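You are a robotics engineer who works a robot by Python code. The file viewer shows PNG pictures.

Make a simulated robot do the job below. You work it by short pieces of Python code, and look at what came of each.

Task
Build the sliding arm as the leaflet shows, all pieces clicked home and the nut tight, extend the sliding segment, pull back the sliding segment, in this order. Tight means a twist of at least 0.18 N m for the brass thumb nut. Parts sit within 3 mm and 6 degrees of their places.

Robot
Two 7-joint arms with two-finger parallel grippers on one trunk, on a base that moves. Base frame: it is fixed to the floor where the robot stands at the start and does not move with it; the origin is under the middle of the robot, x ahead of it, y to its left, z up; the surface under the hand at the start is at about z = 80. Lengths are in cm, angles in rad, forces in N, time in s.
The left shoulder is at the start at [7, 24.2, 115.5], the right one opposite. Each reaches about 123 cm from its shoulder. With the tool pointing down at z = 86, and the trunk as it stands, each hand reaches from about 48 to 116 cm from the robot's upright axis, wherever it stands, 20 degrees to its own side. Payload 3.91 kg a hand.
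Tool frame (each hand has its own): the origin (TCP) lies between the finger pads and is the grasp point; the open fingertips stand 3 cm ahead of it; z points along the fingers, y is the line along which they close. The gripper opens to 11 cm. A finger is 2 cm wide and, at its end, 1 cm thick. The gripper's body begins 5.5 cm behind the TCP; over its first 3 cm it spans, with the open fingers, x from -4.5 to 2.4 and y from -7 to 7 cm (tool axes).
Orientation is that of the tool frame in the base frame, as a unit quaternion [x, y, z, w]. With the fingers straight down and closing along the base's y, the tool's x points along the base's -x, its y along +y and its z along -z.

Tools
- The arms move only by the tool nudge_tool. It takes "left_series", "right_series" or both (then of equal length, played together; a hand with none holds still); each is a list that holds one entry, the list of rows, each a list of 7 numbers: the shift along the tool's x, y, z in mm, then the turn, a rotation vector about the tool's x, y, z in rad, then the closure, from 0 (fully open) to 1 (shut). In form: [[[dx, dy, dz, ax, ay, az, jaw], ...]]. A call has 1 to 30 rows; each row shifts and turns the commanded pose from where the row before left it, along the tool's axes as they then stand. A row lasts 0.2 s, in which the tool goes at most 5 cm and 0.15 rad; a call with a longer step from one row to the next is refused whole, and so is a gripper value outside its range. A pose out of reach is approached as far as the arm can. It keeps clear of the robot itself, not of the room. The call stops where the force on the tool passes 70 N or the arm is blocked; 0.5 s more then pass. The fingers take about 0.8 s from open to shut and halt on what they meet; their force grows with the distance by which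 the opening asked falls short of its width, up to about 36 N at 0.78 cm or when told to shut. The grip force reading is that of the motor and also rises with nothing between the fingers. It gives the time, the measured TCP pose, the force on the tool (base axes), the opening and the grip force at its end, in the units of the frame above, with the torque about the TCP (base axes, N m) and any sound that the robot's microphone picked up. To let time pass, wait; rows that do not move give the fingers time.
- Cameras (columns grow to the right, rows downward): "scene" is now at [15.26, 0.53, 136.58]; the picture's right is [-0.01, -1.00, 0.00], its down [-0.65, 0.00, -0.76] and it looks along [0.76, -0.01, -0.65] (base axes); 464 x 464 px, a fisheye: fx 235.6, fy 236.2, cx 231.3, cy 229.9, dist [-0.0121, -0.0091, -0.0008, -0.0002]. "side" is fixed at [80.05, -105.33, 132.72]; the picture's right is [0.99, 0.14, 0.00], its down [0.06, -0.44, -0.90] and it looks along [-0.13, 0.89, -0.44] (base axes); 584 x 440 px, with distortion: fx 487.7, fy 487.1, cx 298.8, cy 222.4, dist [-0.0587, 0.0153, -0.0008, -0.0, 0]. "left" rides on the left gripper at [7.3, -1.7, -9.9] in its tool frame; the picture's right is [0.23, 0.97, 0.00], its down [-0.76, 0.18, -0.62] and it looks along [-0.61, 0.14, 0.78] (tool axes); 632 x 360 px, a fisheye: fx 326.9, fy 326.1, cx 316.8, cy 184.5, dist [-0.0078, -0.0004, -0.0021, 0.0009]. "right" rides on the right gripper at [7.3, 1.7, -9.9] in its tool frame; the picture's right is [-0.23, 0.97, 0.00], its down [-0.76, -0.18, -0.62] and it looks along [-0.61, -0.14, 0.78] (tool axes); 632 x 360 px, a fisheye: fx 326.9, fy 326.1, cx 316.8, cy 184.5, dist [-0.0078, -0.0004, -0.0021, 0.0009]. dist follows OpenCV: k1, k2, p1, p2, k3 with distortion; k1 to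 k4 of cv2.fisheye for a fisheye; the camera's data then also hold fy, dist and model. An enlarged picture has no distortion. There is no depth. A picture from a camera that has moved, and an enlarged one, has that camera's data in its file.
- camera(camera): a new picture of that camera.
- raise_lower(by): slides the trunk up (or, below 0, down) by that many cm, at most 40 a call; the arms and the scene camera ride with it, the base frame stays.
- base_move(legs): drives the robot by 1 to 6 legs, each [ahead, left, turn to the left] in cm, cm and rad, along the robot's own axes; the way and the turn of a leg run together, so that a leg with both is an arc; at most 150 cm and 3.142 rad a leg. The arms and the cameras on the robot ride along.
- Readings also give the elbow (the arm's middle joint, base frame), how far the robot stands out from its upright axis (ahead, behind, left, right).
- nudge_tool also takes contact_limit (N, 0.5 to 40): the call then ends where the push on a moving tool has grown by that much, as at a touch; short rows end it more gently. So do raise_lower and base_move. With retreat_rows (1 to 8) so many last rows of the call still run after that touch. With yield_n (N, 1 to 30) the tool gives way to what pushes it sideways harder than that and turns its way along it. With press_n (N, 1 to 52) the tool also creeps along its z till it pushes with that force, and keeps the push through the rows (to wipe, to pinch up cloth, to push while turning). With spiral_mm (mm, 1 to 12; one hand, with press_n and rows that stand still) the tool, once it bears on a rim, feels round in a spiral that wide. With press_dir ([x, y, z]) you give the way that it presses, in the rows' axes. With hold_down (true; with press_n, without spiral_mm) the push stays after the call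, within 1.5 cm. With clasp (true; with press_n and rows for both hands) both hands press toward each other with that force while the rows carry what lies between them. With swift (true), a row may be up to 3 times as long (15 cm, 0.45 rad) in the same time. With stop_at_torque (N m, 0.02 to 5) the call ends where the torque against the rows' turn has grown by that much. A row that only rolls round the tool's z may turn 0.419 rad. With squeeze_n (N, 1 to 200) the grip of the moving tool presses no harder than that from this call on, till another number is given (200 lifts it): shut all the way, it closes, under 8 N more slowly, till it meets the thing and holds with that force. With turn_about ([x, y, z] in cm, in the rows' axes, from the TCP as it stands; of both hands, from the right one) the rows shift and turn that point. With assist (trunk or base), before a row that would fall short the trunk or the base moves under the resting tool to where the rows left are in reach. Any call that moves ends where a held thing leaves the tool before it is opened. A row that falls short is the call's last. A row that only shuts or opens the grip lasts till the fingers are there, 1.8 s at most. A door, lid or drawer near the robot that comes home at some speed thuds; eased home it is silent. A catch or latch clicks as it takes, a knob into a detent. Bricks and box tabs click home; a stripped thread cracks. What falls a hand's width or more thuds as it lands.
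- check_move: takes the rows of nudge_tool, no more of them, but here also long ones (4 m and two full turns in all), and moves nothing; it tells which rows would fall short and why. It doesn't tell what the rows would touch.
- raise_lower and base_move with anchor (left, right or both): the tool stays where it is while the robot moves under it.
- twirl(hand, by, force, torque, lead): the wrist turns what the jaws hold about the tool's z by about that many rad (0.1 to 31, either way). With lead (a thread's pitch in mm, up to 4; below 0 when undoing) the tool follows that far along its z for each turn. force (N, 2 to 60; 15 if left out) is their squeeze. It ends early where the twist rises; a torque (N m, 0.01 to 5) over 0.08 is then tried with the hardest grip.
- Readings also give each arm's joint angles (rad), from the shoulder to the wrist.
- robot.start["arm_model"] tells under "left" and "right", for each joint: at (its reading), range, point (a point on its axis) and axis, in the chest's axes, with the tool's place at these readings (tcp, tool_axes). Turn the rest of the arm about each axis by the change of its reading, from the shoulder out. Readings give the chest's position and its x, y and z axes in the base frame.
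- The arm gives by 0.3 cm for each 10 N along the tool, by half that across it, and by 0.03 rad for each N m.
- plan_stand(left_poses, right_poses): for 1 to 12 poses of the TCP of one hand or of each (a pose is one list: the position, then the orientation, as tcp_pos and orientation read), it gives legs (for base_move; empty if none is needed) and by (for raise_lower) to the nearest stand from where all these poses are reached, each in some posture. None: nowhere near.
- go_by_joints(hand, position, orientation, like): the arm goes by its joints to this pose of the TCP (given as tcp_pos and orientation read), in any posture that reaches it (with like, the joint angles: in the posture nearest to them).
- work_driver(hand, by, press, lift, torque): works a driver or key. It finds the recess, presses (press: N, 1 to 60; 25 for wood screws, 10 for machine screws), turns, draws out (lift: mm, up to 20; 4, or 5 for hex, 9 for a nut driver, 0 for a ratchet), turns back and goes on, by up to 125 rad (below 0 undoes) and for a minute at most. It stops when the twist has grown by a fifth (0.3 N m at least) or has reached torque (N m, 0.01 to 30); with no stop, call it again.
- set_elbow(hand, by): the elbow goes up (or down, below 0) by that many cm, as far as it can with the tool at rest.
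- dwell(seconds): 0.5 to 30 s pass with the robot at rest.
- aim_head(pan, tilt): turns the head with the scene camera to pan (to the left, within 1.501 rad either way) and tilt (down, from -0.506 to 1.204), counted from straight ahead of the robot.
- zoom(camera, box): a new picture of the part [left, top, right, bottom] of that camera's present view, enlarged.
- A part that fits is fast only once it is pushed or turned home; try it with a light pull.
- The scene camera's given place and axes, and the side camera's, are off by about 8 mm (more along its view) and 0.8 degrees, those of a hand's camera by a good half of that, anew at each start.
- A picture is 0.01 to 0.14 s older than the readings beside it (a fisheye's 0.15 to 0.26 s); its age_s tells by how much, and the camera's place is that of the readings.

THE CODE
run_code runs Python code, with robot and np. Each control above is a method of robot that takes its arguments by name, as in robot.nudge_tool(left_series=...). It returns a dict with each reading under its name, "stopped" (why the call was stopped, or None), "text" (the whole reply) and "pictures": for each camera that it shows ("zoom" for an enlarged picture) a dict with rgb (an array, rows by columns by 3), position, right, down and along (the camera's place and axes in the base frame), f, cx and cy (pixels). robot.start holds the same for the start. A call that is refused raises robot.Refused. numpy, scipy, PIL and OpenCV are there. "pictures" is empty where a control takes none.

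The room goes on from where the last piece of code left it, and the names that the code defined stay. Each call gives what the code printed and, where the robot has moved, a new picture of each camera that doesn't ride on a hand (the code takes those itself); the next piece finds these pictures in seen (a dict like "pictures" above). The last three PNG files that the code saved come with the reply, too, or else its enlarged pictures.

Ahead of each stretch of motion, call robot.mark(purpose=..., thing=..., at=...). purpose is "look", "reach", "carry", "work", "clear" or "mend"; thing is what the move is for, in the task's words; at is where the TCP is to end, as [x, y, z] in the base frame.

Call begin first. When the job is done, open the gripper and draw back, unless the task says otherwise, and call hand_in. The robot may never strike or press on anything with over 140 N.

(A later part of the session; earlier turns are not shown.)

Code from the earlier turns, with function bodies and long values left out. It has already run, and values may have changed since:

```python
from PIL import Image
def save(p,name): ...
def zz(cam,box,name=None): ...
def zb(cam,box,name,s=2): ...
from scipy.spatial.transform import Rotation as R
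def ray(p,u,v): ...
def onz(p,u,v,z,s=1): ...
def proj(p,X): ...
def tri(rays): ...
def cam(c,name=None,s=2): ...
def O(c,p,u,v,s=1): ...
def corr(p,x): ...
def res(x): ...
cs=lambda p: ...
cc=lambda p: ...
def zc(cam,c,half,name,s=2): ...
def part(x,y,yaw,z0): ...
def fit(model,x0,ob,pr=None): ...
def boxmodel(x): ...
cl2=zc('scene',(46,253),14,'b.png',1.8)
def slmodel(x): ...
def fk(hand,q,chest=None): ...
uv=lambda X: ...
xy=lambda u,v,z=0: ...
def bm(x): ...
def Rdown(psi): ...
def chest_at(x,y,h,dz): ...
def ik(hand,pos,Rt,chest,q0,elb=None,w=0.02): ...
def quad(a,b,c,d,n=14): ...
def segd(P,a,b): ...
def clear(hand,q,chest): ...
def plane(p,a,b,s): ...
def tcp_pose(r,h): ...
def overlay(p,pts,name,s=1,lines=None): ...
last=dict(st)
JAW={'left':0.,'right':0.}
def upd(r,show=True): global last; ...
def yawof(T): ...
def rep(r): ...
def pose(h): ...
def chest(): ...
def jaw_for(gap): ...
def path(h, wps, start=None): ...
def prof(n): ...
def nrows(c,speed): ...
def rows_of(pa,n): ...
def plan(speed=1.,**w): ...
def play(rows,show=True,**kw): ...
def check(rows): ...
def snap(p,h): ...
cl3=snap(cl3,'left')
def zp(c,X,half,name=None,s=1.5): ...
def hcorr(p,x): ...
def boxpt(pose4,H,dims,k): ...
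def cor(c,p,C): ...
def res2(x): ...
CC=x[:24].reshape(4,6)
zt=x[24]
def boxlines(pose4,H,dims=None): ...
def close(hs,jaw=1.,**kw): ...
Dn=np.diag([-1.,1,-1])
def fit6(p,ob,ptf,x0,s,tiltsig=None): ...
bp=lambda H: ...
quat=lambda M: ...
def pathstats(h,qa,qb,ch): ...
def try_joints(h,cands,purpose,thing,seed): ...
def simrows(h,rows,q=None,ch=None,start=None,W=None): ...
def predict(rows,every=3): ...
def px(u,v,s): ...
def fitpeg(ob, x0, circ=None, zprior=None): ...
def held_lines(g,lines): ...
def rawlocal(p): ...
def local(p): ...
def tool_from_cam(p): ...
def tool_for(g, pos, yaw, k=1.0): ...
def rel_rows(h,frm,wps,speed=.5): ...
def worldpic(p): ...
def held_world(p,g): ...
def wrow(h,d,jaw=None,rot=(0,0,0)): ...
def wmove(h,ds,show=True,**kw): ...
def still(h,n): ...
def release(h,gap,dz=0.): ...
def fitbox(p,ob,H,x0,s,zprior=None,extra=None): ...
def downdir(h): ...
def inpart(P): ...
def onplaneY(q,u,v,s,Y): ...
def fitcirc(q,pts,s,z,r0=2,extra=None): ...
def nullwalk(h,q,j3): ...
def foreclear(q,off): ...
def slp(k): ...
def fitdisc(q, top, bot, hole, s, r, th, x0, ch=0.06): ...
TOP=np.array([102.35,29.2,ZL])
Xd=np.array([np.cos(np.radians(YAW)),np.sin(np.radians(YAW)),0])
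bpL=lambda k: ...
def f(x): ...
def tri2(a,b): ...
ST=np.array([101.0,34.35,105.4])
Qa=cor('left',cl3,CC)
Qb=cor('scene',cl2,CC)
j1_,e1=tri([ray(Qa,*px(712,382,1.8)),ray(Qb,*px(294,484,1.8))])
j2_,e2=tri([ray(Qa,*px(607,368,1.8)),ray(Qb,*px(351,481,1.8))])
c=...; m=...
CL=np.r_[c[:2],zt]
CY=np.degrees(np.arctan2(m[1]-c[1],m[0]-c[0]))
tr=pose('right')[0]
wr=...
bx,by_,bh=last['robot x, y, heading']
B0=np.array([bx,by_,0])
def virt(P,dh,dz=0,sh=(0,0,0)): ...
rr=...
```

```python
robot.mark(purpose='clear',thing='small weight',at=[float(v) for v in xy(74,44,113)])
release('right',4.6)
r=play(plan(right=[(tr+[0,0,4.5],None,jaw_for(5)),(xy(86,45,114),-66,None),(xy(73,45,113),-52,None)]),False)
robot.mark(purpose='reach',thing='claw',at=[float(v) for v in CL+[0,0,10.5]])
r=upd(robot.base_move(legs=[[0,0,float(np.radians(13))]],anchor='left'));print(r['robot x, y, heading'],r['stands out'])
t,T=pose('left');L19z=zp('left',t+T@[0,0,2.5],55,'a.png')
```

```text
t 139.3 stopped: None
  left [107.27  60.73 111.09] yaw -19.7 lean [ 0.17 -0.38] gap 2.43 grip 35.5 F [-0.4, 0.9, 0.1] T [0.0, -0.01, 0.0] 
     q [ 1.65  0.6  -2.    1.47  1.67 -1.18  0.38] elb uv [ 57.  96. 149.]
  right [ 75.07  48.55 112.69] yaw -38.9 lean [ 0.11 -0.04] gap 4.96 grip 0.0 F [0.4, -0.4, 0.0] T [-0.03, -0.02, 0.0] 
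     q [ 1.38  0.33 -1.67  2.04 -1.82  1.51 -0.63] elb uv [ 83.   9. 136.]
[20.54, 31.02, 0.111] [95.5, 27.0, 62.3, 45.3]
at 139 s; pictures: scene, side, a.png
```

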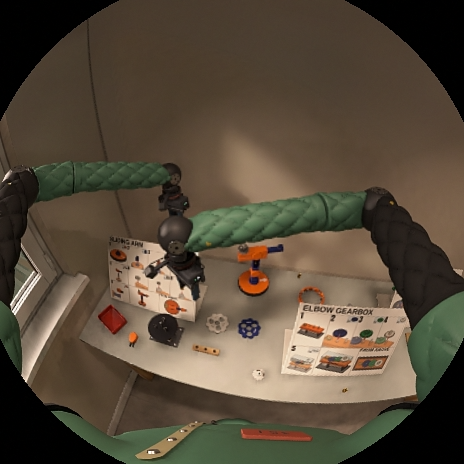

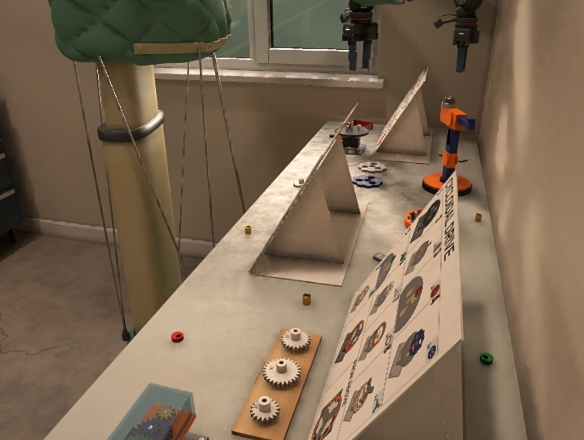

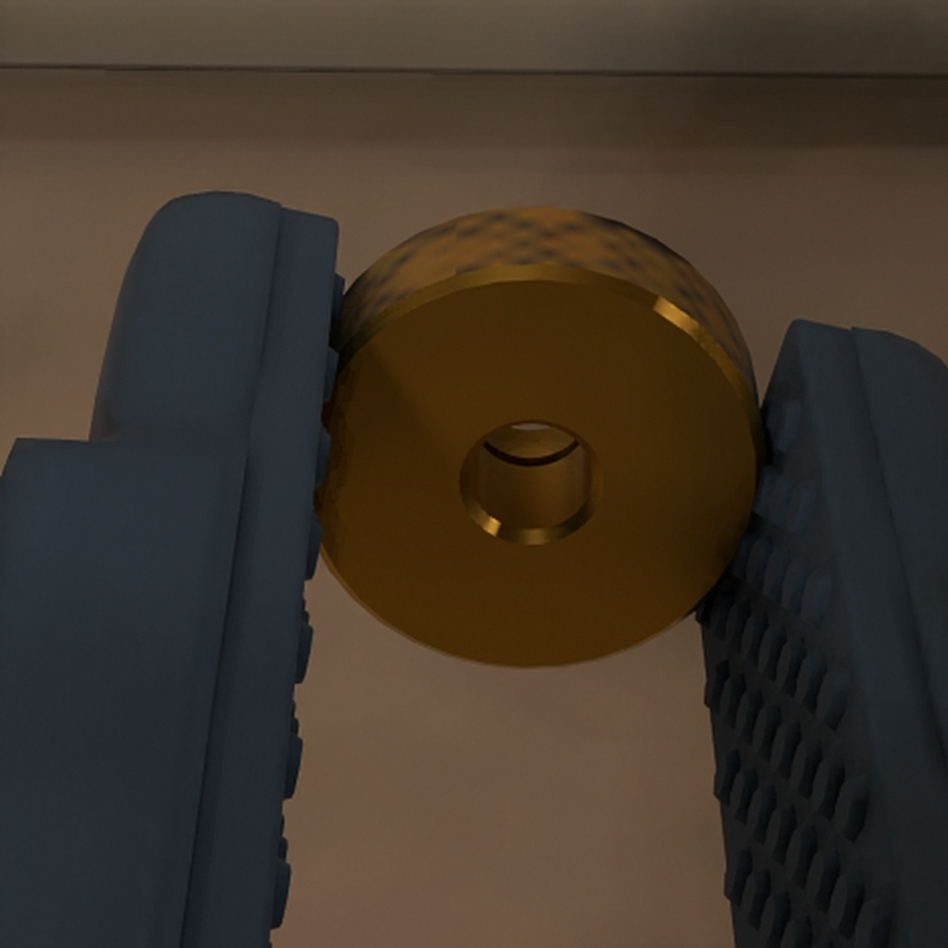

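```python
PS=75.;Xn=np.array([np.cos(np.radians(PS)),np.sin(np.radians(PS)),0])
el=ST+2.0*Xn+[0,0,1.0+3.5]
wl=[(xy(97.5,60,112.5),25,None),(el,PS,None)]
wr=[(xy(62,72,105),-15,jaw_for(5.2)),(CL+[0,0,11],(CY%360)-180,None)]
rows=plan(left=wl,right=wr);print(len(rows['left']),check(rows));predict(rows,5)
robot.mark(purpose='carry',thing='brass thumb nut',at=[float(v) for v in el])
r=play(rows)
L20z=zp('left',ST+1.0*Xn+[0,0,.6],70,'a.png');R20z=zp('right',CL+[-1.2,0,1.5],62,'b.png')
```

```text
15 every row is in reach
left 4 [ 1.68  0.52 -2.01  1.54  1.68 -1.18  1.04] err 0.0 {'fore': 23.3, 'upper': 46.1, 'tool': 8.9, 'elb': array([ 61.,  93., 150.])}
left 9 [ 1.69  0.41 -2.02  1.57  1.69 -1.16  1.8 ] err 0.0 {'fore': 23.5, 'upper': 44.9, 'tool': 9.5, 'elb': array([ 64.,  88., 151.])}
left 14 [ 1.67  0.31 -2.04  1.56  1.68 -1.13  2.4 ] err 0.0 {'fore': 23.5, 'upper': 43.1, 'tool': 11.6, 'elb': array([ 67.,  83., 150.])}
right 4 [ 1.34  0.13 -1.72  1.89 -1.84  1.48 -0.81] err 0.0 {'fore': 23.0, 'upper': 22.9, 'tool': 19.1, 'elb': array([ 82.,  20., 134.])}
right 9 [ 1.27 -0.08 -1.81  1.65 -1.89  1.4  -1.12] err 0.0 {'fore': 20.4, 'upper': 18.7, 'tool': 18.3, 'elb': array([ 78.,  30., 130.])}
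right 14 [ 1.18 -0.22 -1.89  1.4  -1.93  1.3  -1.38] err 0.0 {'fore': 18.3, 'upper': 16.6, 'tool': 15.2, 'elb': array([ 73.,  37., 126.])}
t 142.8 stopped: None
  left [101.5   36.18 109.83] yaw 74.8 lean [ 0.07 -0.09] gap 2.43 grip 36.2 F [0.1, -0.9, -0.9] T [0.02, 0.01, -0.03] 
     q [ 1.66  0.3  -2.04  1.55  1.66 -1.13  2.41] elb uv [ 66.  83. 151.]
  right [68.81 75.   91.25] yaw 4.6 lean [-0.23  0.11] gap 5.12 grip 0.1 F [0.5, -0.1, 0.3] T [0.0, -0.01, 0.01] 
     q [ 1.17 -0.22 -1.9   1.38 -1.93  1.28 -1.4 ] elb uv [ 72.  36. 126.]
  * left joints allow a turn about the tool's z of [5.236, -0.698]
  * right joints allow a turn about the tool's z of [4.538, -1.571]
Traceback (most recent call last):
  File "code86", line 9, in <module>
    L20z=zp('left',ST+1.0*Xn+[0,0,.6],70,'a.png');R20z=zp('right',CL+[-1.2,0,1.5],62,'b.png')
                                                       ~~^^^^^^^^^^^^^^^^^^^^^^^^^^^^^^^^^^^^
  File "code15", line 4, in zp
    p=zz(c,[float(u[0]-half),float(u[1]-half),float(u[0]+half),float(u[1]+half)])
  File "code1", line 7, in zz
    r=robot.zoom(camera=cam,box=box)
Refused: -0.11371849330305395 is not a number from 0 to 360
at 143 s; pictures: scene, side, a.png
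```

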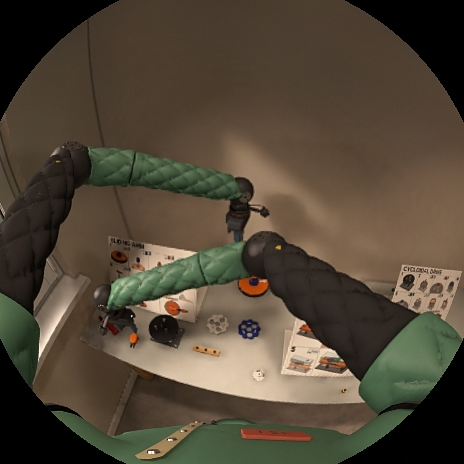

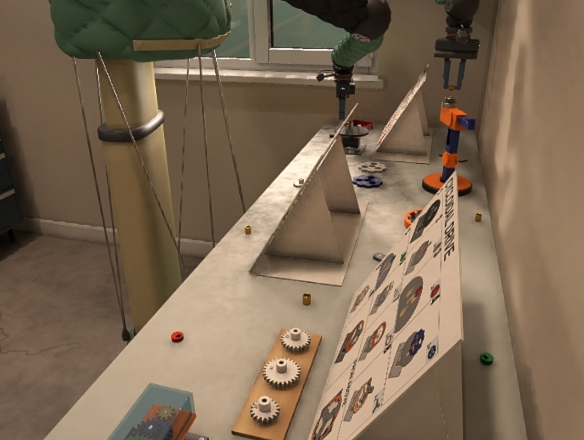

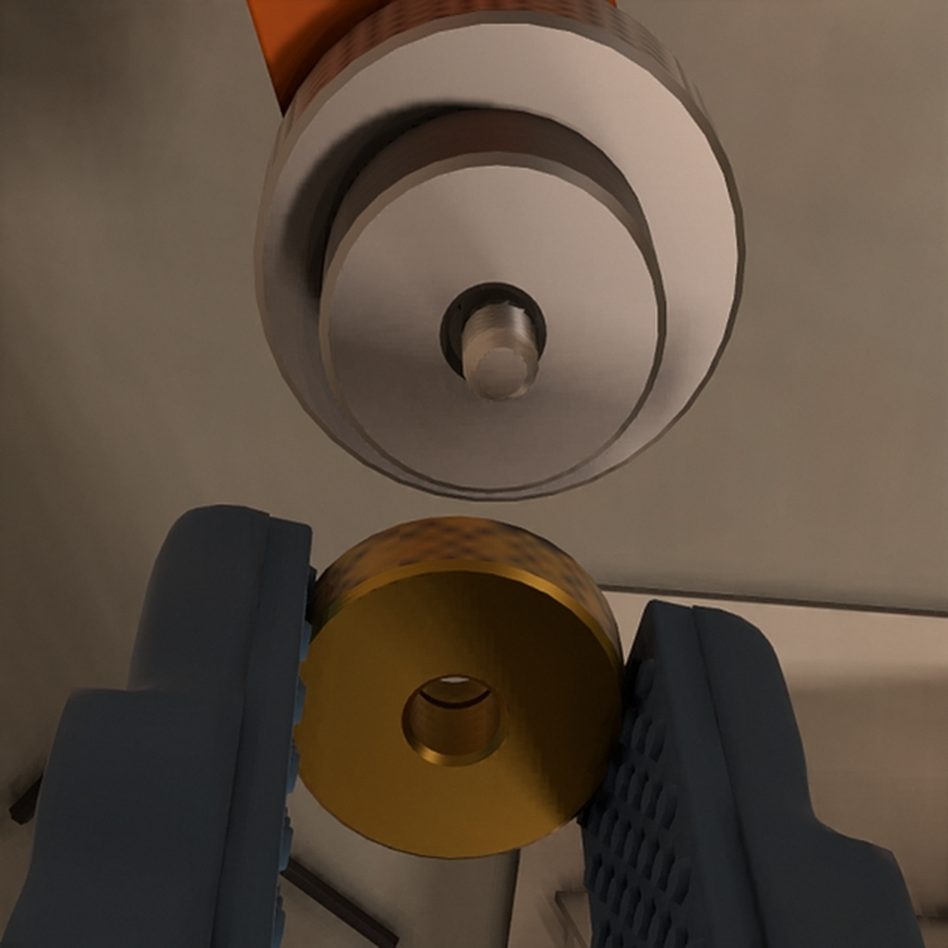

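```python
def zp(c,X,half,name=None,s=1.5):
    P=robot.camera(camera=c)['pictures'][c]; u=proj(P,X);H,W=P['rgb'].shape[:2]
    u=np.clip(u,half+.01,[W-half-.01,H-half-.01])
    p=zz(c,[float(u[0]-half),float(u[1]-half),float(u[0]+half),float(u[1]+half)])
    if c in('left','right'): p=snap(p,c)
    if name:
        im=Image.fromarray(p['rgb']); im.resize((int(im.width*s),int(im.height*s)),Image.LANCZOS).save(name)
    return p
sv=zp('side',ST+[0,0,.5],14,'a.png',1.6);R20z=zp('right',CL+[-1.2,0,1.5],62,'b.png')
q=local(L20z)
gn2=fitdisc(q,[(455,559),(622,705),(455,859),(345,820),(568,823),(345,597),(570,603)],[(458,516),(370,538),(545,538)],(452,719),1.5,1.3,.85,[0,0,-3.])
for r_ in(1.38,1.4): print(fitdisc(q,[(319,325),(495,151),(666,315),(490,493),(370,446),(612,443),(372,197),(620,200)],[(500,109),(420,128),(580,128)],None,1.5,r_,1.2,[-2,0,-6.]))
for r_ in(2.07,2.1): print(fitdisc(q,[(254,265),(500,10),(745,245),(500,502),(320,423),(672,425),(335,77),(680,85)],[],None,1.5,r_,1.2,[-2,0,-7.]))
```

```text
disc [ 0.1   0.07 -3.35] max res 0.03
disc [-1.98 -0.1  -6.15] max res 0.029
[-1.98 -0.1  -6.15]
disc [-1.91 -0.07 -6.37] max res 0.031
[-1.91 -0.07 -6.37]
disc [-1.97 -0.   -7.52] max res 0.016
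[-1.97 -0.   -7.52]
disc [-1.89  0.03 -7.77] max res 0.016
[-1.89  0.03 -7.77]
at 143 s; pictures: a.png, b.png
```

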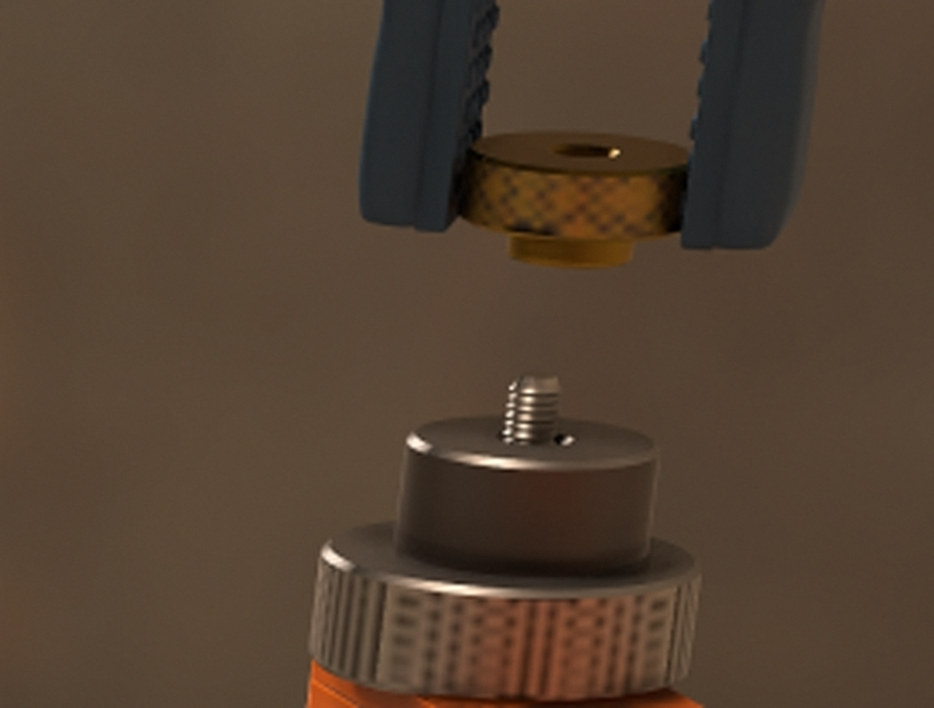

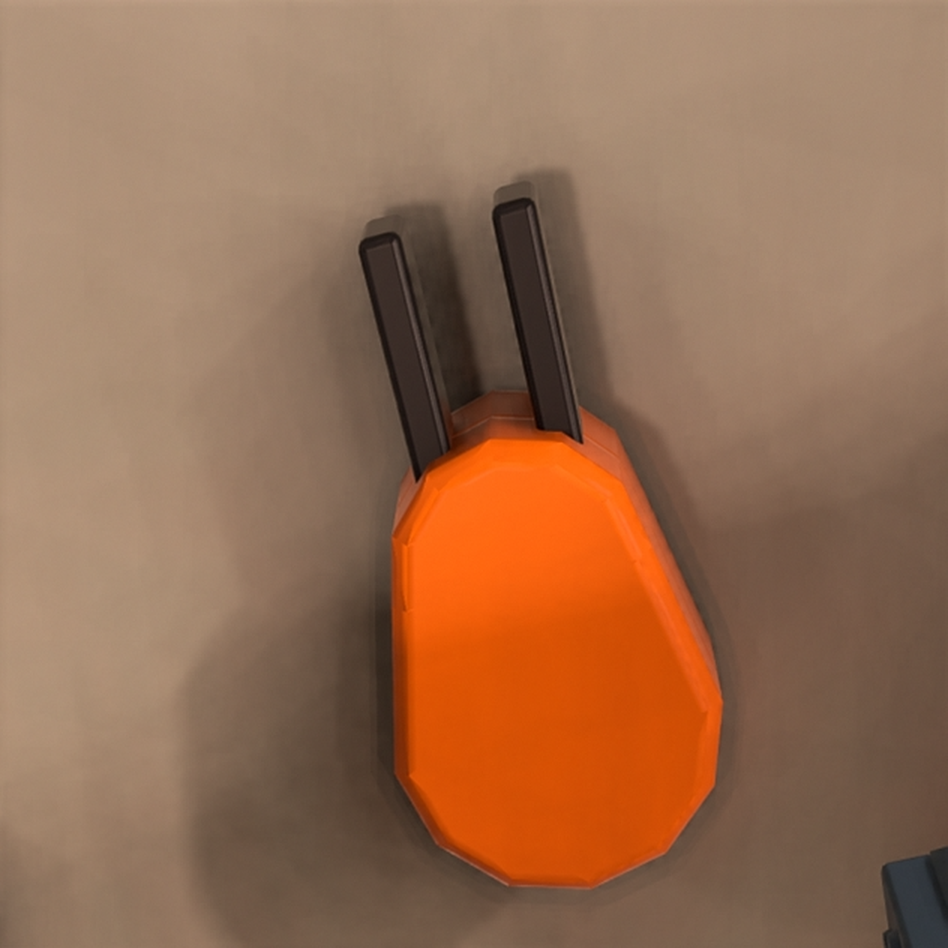

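```python
Q=worldpic(L20z);t,T=tool_from_cam(L20z);Qs=cor('side',sv,CC)
N=onz(Q,452,719,t[2]-2.3,1.5);print('nut local',(T@Dn).T@(N-t))
o,d_=ray(Qs,*px(588,151,1.6));sh=(N-o)-((N-o)@d_)*d_;print('side shift',sh)
o2,d2=ray(Qs,*px(536,380,1.6));S,e=tri([ray(Q,*px(501,373,1.5)),(o2+sh,d2)]);print(S,e)
d=S-N;print(d,'gap below collar',-d[2]-1.18)
robot.mark(purpose='carry',thing='brass thumb nut',at=[float(S[0]),float(S[1]),108.9])
r=wmove('left',[(d[0]*.3,d[1]*.3,-.2),(d[0]*.5,d[1]*.5,-.4),(d[0]*.2,d[1]*.2,d[2]+1.18+.6+.2)])
sv=zp('side',ST+[0,0,.5],14,'a.png',1.6);L21z=zp('left',ST+[0,0,.6],60,'b.png')
```

```text
nut local [-0.04  0.01 -2.3 ]
side shift [ 0.04 -0.01 -0.04]
[101.09  34.45 105.36] [0.03, 0.03]
[-0.49 -1.74 -2.25] gap below collar 1.073129595904909
t 143.6 stopped: None
  left [100.84  34.49 108.96] yaw 74.8 lean [ 0.07 -0.09] gap 2.43 grip 35.8 F [-0.1, 0.0, 0.7] T [-0.02, 0.0, 0.0] 
     q [ 1.65  0.28 -2.04  1.55  1.65 -1.13  2.43] elb uv [ 67.  82. 150.]
  right [68.81 75.   91.27] yaw 4.6 lean [-0.24  0.22] gap 5.12 grip 0.0 F [0.5, -0.2, 0.2] T [-0.03, 0.02, -0.02] 
     q [ 1.17 -0.22 -1.9   1.38 -1.93  1.28 -1.4 ] elb uv [ 72.  36. 126.]
  * left joints allow a turn about the tool's z of [5.411, -0.524]
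at 144 s; pictures: scene, side, a.png, b.png
```

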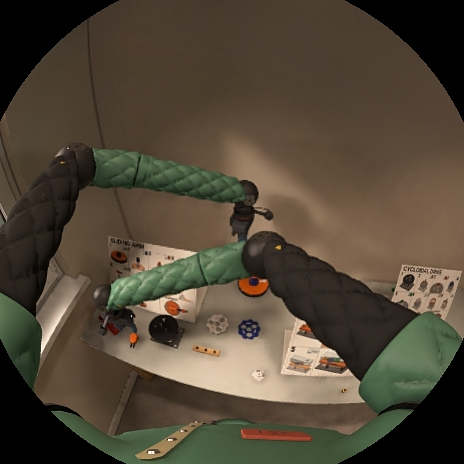

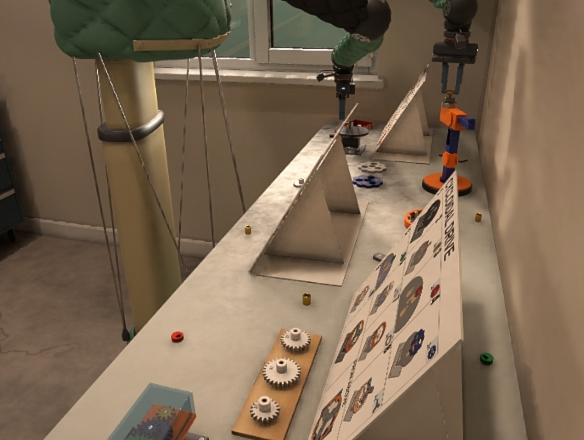

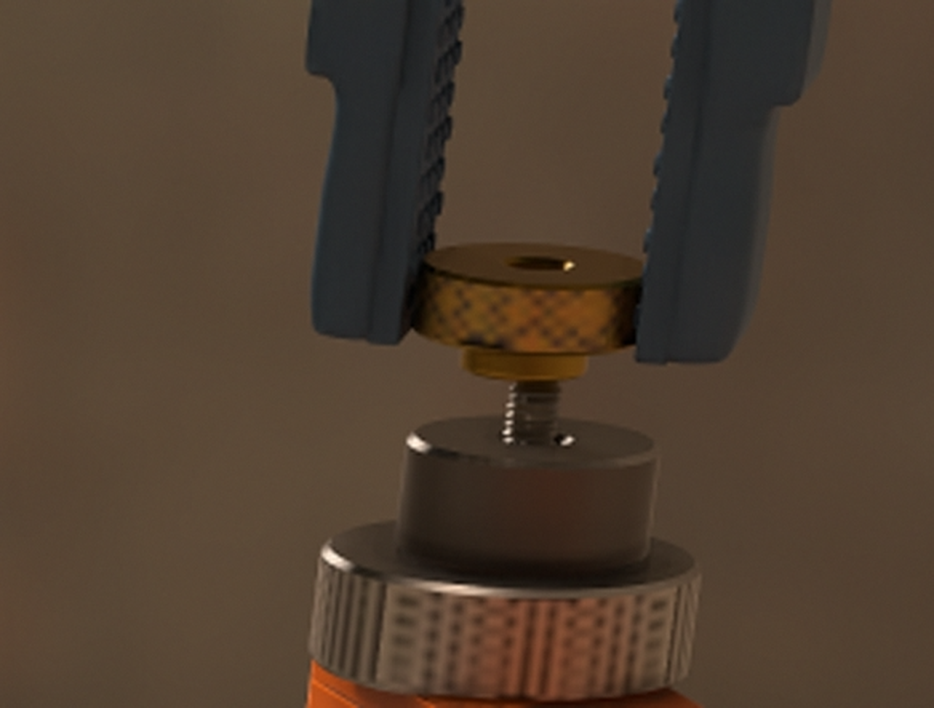

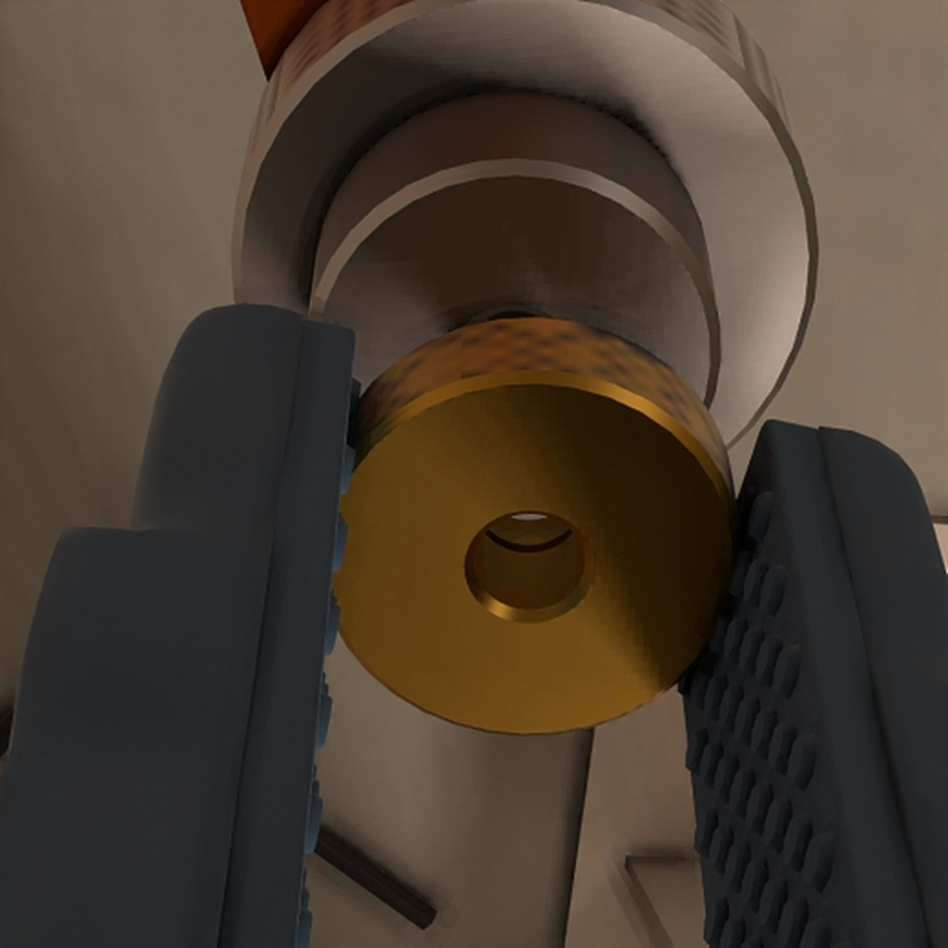

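```python
Sl0=(T@Dn).T@(S-t);print('stud local before',Sl0)
ztop=Sl0[2]-.72
c0,_=fitcirc(local(L20z),[(319,325),(495,151),(666,315),(490,493),(370,446),(612,443),(372,197),(620,200)],1.5,ztop-.06)
pts=[(311,315),(515,157),(720,345),(375,205),(660,212),(710,405)]
for dz in(.8,.87,.95):
    c1,e=fitcirc(local(L21z),pts,1.5,ztop-.06+dz);print(dz,c0,c1,e,'stud now',Sl0[:2]+c1[:2]-c0[:2])
print('nut',onz(local(L21z),529,567,-2.3,1.5))
```

```text
stud local before [-1.84  0.03 -4.56]
0.8 [-1.87 -0.07  1.41] [-0.3  -0.11  1.4 ] 0.006 stud now [-0.27 -0.02]
0.87 [-1.87 -0.07  1.41] [-0.33 -0.12  1.39] 0.006 stud now [-0.31 -0.03]
0.95 [-1.87 -0.07  1.41] [-0.37 -0.13  1.38] 0.006 stud now [-0.34 -0.04]
nut [-0.03  0.04 -2.3 ]
at 144 s; pictures: none, as the robot has not moved
```

```python
cw0,e0=fitcirc(local(L20z),[(254,265),(500,10),(745,245),(500,502),(320,423),(672,425),(335,77),(680,85)],1.5,ztop-1.26)
cw1,e1=fitcirc(local(L21z),[(231,255),(818,245),(800,352),(750,428),(285,88),(765,100),(390,10)],1.5,ztop-1.26+.88);print(cw0,cw1,e0,e1,Sl0[:2]+cw1[:2]-cw0[:2])
Yn=np.array([-Xn[1],Xn[0],0]);dd=-.22*Xn-.07*Yn
robot.mark(purpose='work',thing='brass thumb nut',at=[101.,34.4,108.4])
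r=wmove('left',[(dd[0],dd[1],0)]+[(0,0,-.12)]*8,contact_limit=3)
sv=zp('side',ST+[0,0,.5],14,'a.png',1.6);L22z=zp('left',ST+[0,0,.6],60,'b.png')
```

```text
[-1.92  0.02  2.09] [-0.37 -0.06  2.09] 0.016 0.023 [-0.29 -0.05]
t 144.9 stopped: stopped in row 4 (left hand): the force on the tool changed by as much as was asked; the commanded pose now lies on the row's line, as far along as the tool got
  left [100.94  34.38 108.92] yaw 74.8 lean [ 0.07 -0.09] gap 2.43 grip 35.7 F [0.1, -0.2, -1.0] T [-0.02, -0.02, 0.02] 
     q [ 1.64  0.28 -2.04  1.54  1.65 -1.13  2.43] elb uv [ 67.  82. 150.]
  right [68.58 75.1  91.25] yaw 4.6 lean [-0.23  0.11] gap 5.12 grip 0.0 F [0.2, 0.0, -0.1] T [0.01, 0.01, 0.01] 
     q [ 1.17 -0.22 -1.9   1.38 -1.93  1.28 -1.4 ] elb uv [ 72.  36. 126.]
  * left joints allow a turn about the tool's z of [5.411, -0.524]
  * stopped in row 4 (left hand) the force on the tool changed by as much as was asked; the commanded pose now lies on the row's line, as far along as the tool got
at 145 s; pictures: scene, side, a.png, b.png
```

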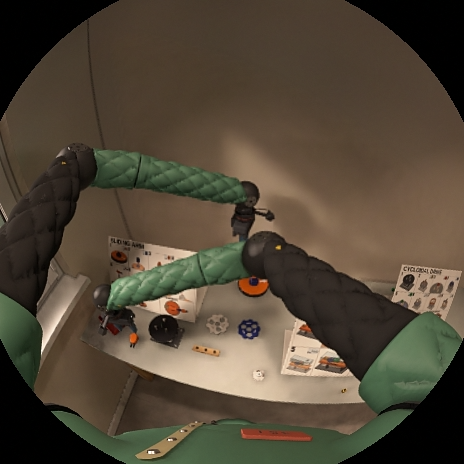

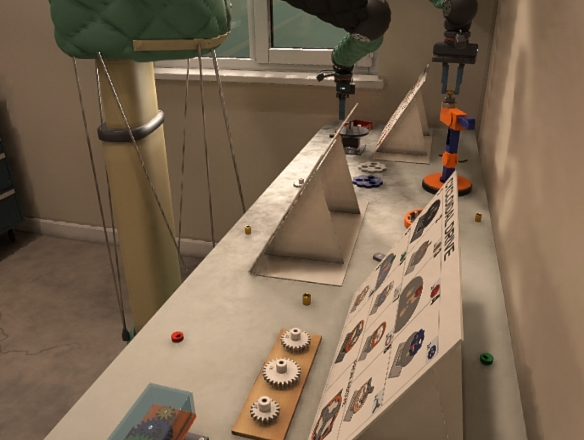

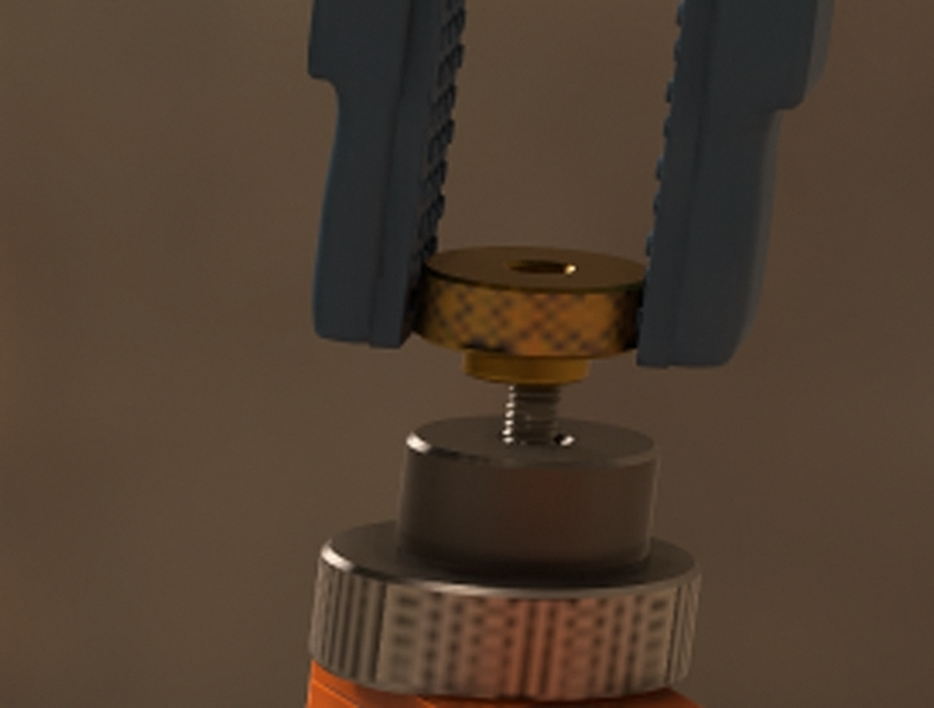

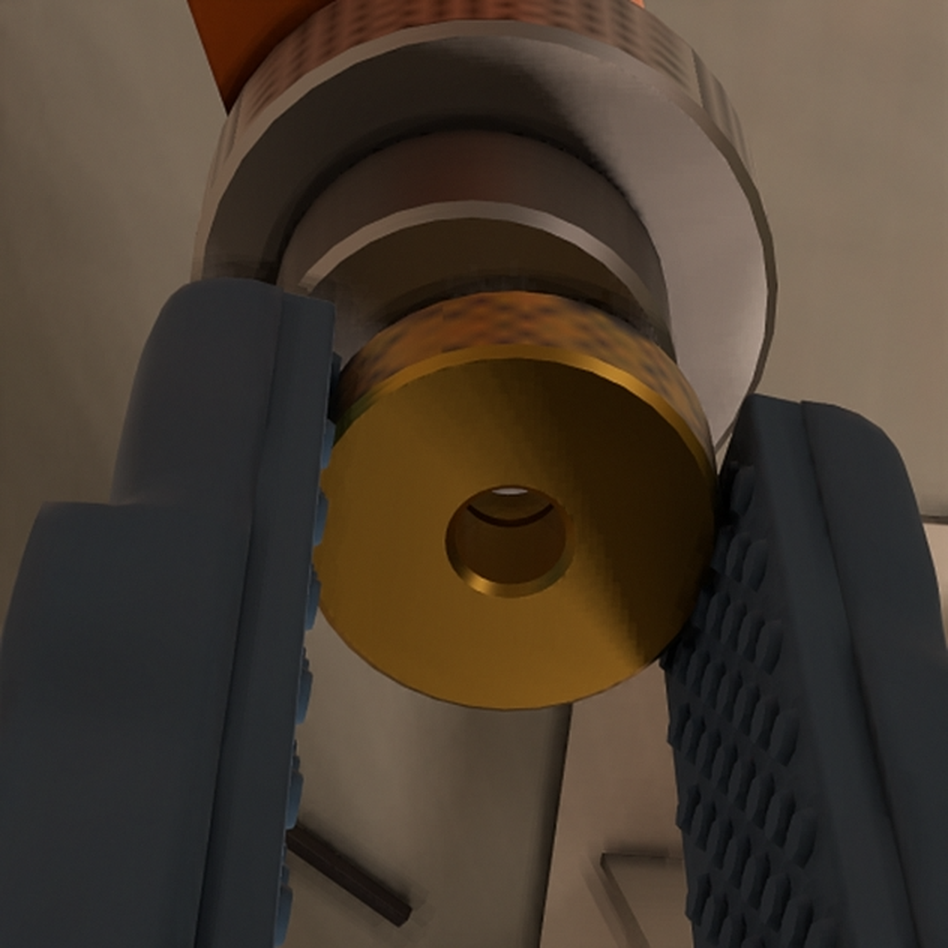

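```python
q=local(L22z)
cw2,e1=fitcirc(q,[(193,268),(470,21),(777,280),(757,390),(250,120),(715,122),(340,47),(610,47)],1.5,ztop-1.26+.88)
c2,e2=fitcirc(q,[(470,200),(330,250),(615,252),(390,215),(555,215)],1.5,ztop-.06+.88)
print(cw2,e1,c2,e2,'stud',Sl0[:2]+cw2[:2]-cw0[:2],'nut',onz(q,510,541,-2.3,1.5))
```

```text
[ 0.12 -0.09  2.12] 0.031 [ 0.18 -0.16  1.41] 0.004 stud [ 0.2  -0.08] nut [-0.03  0.04 -2.3 ]
at 145 s; pictures: none, as the robot has not moved
```

```python
dd=.22*Xn-.09*Yn
wmove('left',[(dd[0],dd[1],0.03),(0,0,0),(0,0,0)],False)
r=play(still('left',5),press_n=5,spiral_mm=2,press_dir=downdir('left'))
sv=zp('side',ST+[0,0,.5],14,'a.png',1.6);L23z=zp('left',ST+[0,0,.6],60,'b.png')
```

```text
t 163.0 stopped: None
  left [101.04  34.54 108.46] yaw 75.9 lean [ 0.32 -0.04] gap 2.43 grip 36.2 F [2.1, -2.9, 4.4] T [-0.12, -0.09, 0.05] 
     q [ 1.6   0.3  -1.98  1.54  1.59 -1.17  2.45] elb uv [ 67.  83. 148.]
  right [68.56 75.09 91.28] yaw 4.6 lean [-0.12  0.11] gap 5.12 grip 0.1 F [-0.7, -0.7, 0.1] T [0.0, -0.01, 0.01] 
     q [ 1.17 -0.22 -1.9   1.38 -1.93  1.28 -1.4 ] elb uv [ 72.  37. 126.]
  * left_mean force [0.31, -1.45, 4.47]
  * right_mean force [-0.01, 0.01, 0.03]
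  * left joints allow a turn about the tool's z of [5.411, -0.524]
  * the left tool went since the first touch [-0.08, 0.05, -0.03]
at 163 s; pictures: scene, side, a.png, b.png
```

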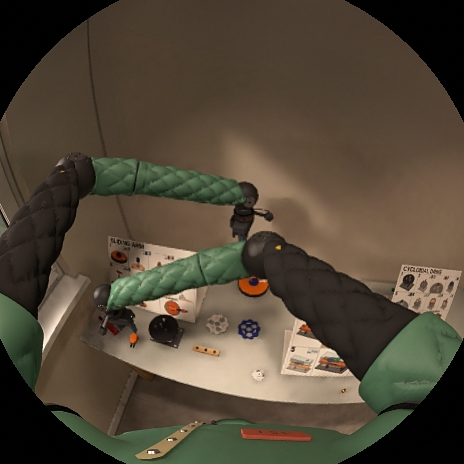

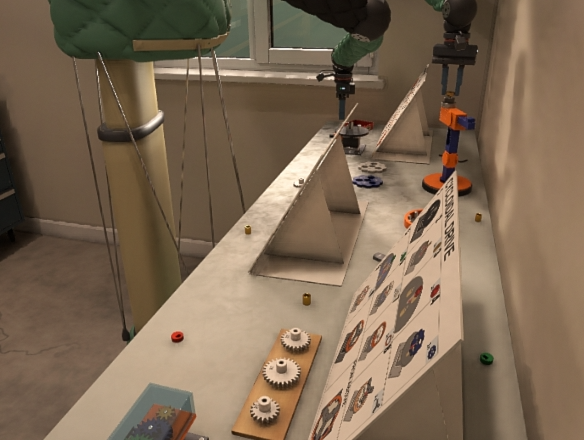

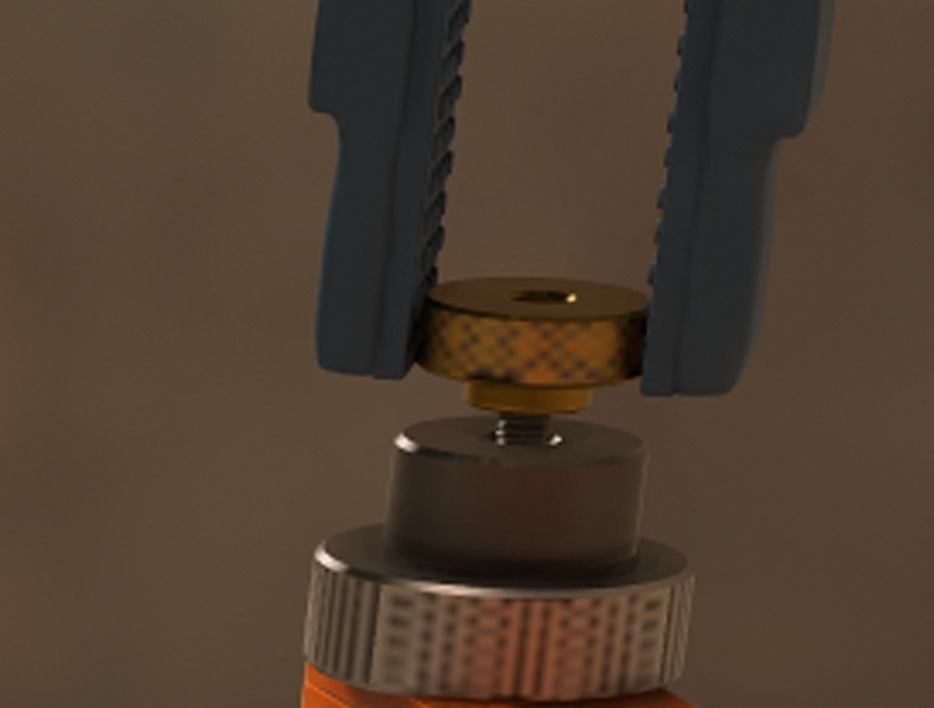

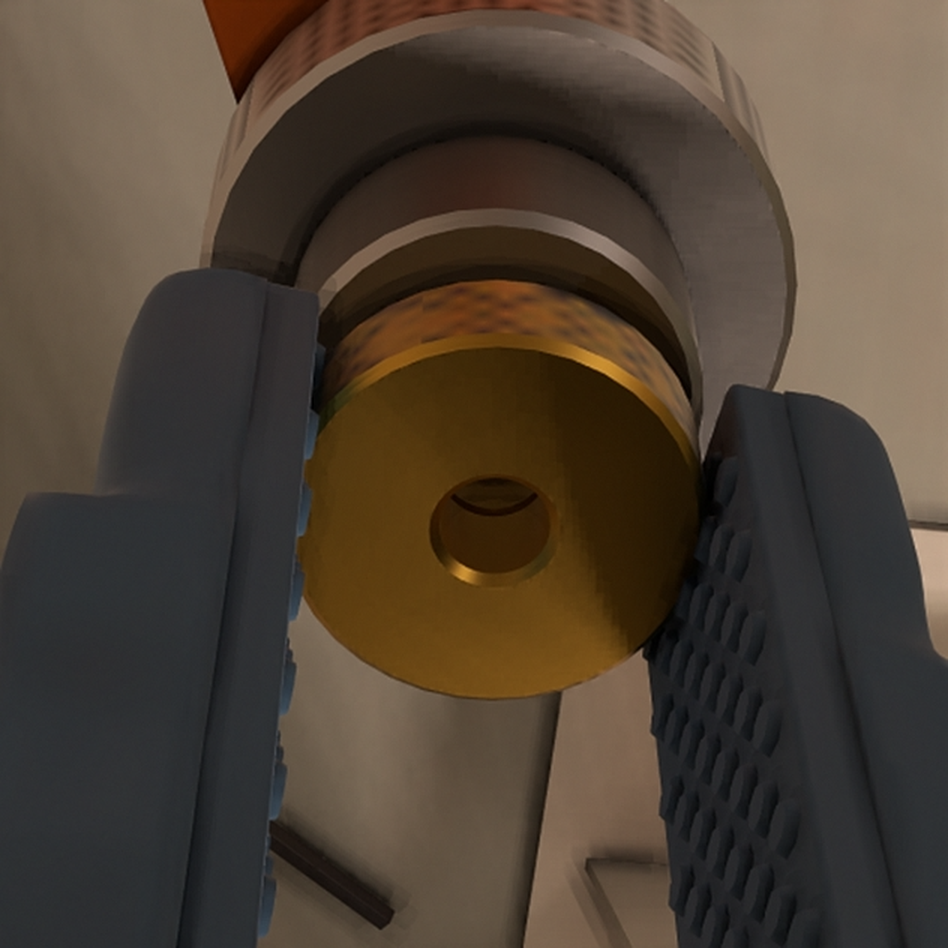

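```python
robot.mark(purpose='work',thing='brass thumb nut',at=[101.1,34.45,108.4])
r=wmove('left',[(.06,-.09,0),(0,0,0),(0,0,0)],False);print(r['left_mean force'],r['left_ft_torque'])
rows={'left':[[0,0,0,0,0,a,1.] for a in[.15,.25]+[.3]*13+[.2,.1]]}
r=play(rows,press_n=4,stop_at_torque=.08)
sv=zp('side',ST+[0,0,.5],14,'a.png',1.6);L24z=zp('left',ST+[0,0,.6],60,'b.png')
```

```text
[0.43, -2.53, 6.04] [-0.09, -0.01, 0.02]
t 167.5 stopped: None
  left [101.03  34.49 108.36] yaw 171.6 lean [ 0.2  -0.47] gap 2.43 grip 35.9 F [-0.4, -3.6, 3.5] T [-0.25, -0.02, 0.04] 
     q [ 1.5   0.33 -1.83  1.54  1.49 -1.27 -2.16] elb uv [ 66.  84. 143.]
  right [68.56 75.1  91.26] yaw 4.6 lean [-0.23  0.11] gap 5.12 grip 0.0 F [0.0, -1.3, 0.0] T [0.0, 0.03, 0.04] 
     q [ 1.17 -0.22 -1.9   1.38 -1.93  1.28 -1.4 ] elb uv [ 72.  37. 126.]
  * left joints allow a turn about the tool's z of [0.698, -5.236]
at 168 s; pictures: scene, side, a.png, b.png
```

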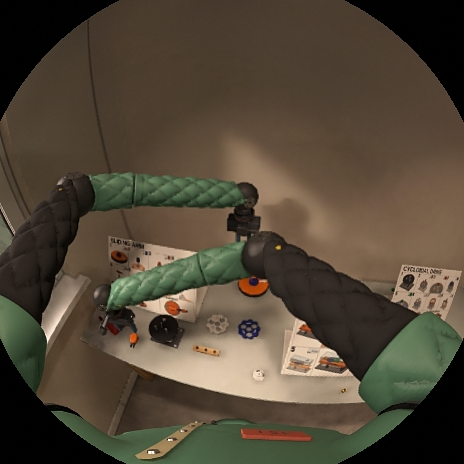

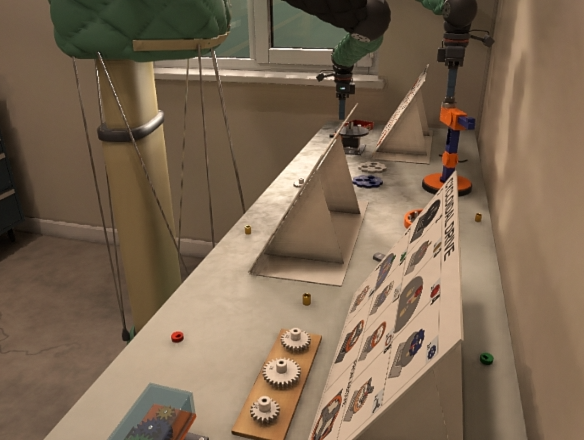

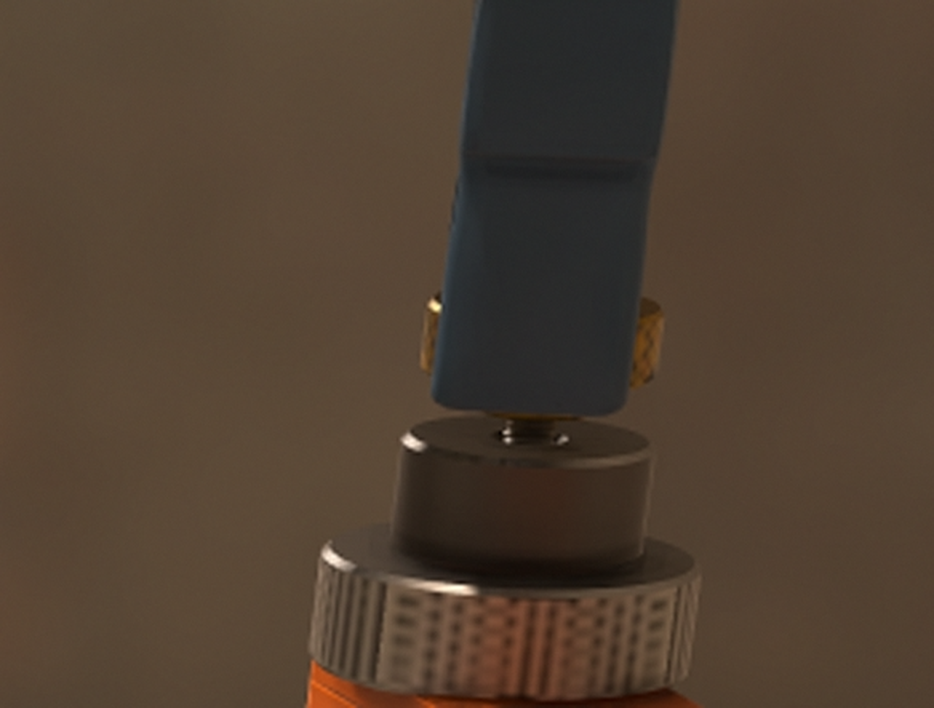

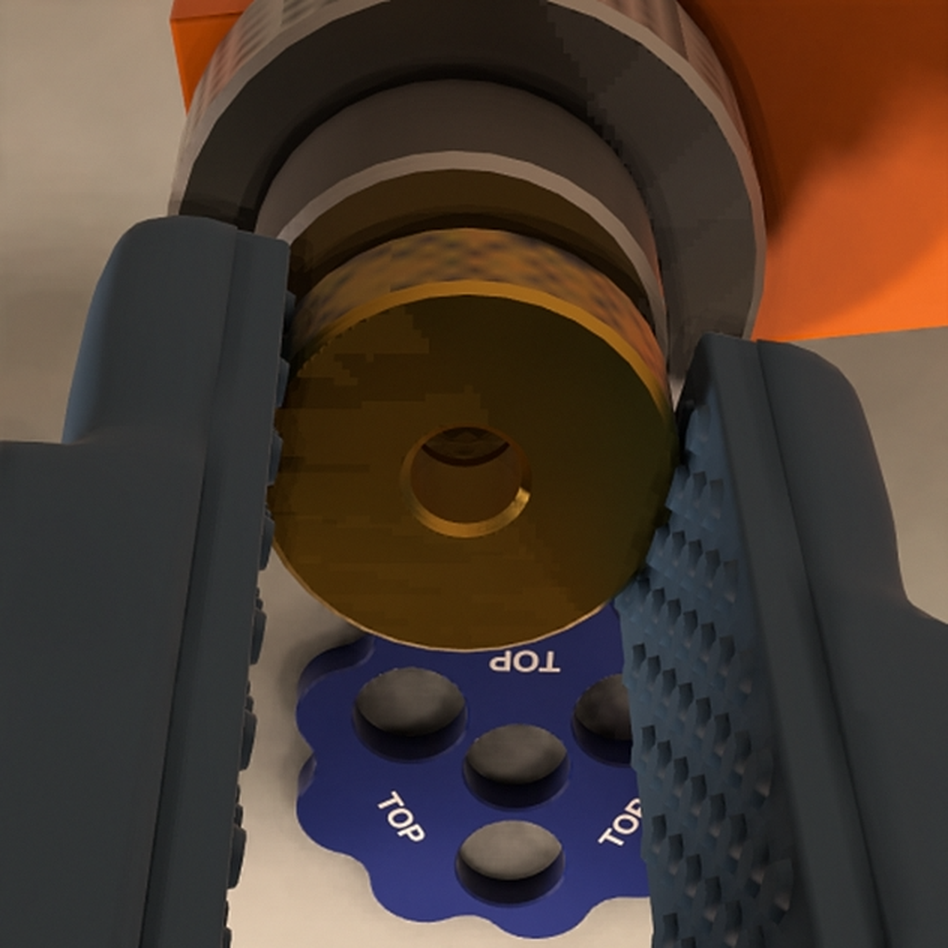

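```python
r=wmove('left',[(0,-.11,.08),(0,0,0),(0,0,0)],False);print(r['left_mean force'],r['left_ft_torque'])
r=upd(robot.twirl(hand='left',by=24,force=15,torque=0.07,lead=1.0));JAW['left']=jaw_for(last['left_finger_gap'])
sv=zp('side',ST+[0,0,.5],14,'a.png',1.6);sv2=zp('side',TOP+[0,0,-6],50,'b.png',1.6)
```

```text
[0.19, -2.87, 1.78] [-0.22, -0.01, 0.03]
t 232.2 stopped: None
  left [100.99  34.44 108.53] yaw 152.8 lean [-0.53  0.25] gap 3.88 grip 0.0 F [-0.8, 0.6, -0.6] T [0.0, 0.0, 0.0] 
     q [ 1.28  0.35 -1.53  1.53  1.29 -1.51 -2.54] elb uv [ 64.  84. 133.]
  right [68.56 75.1  91.26] yaw 4.6 lean [-0.23  0.11] gap 5.12 grip 0.0 F [0.3, 0.7, -0.5] T [0.0, 0.01, 0.05] 
     q [ 1.17 -0.22 -1.9   1.38 -1.93  1.28 -1.4 ] elb uv [ 72.  37. 127.]
  * left_mean force [0.11, 0.21, 0.03]
  * right_mean force [-0.11, -0.41, -0.27]
  * fingers rolled 16.057
  * strokes 6
at 232 s; pictures: scene, side, a.png, b.png
```

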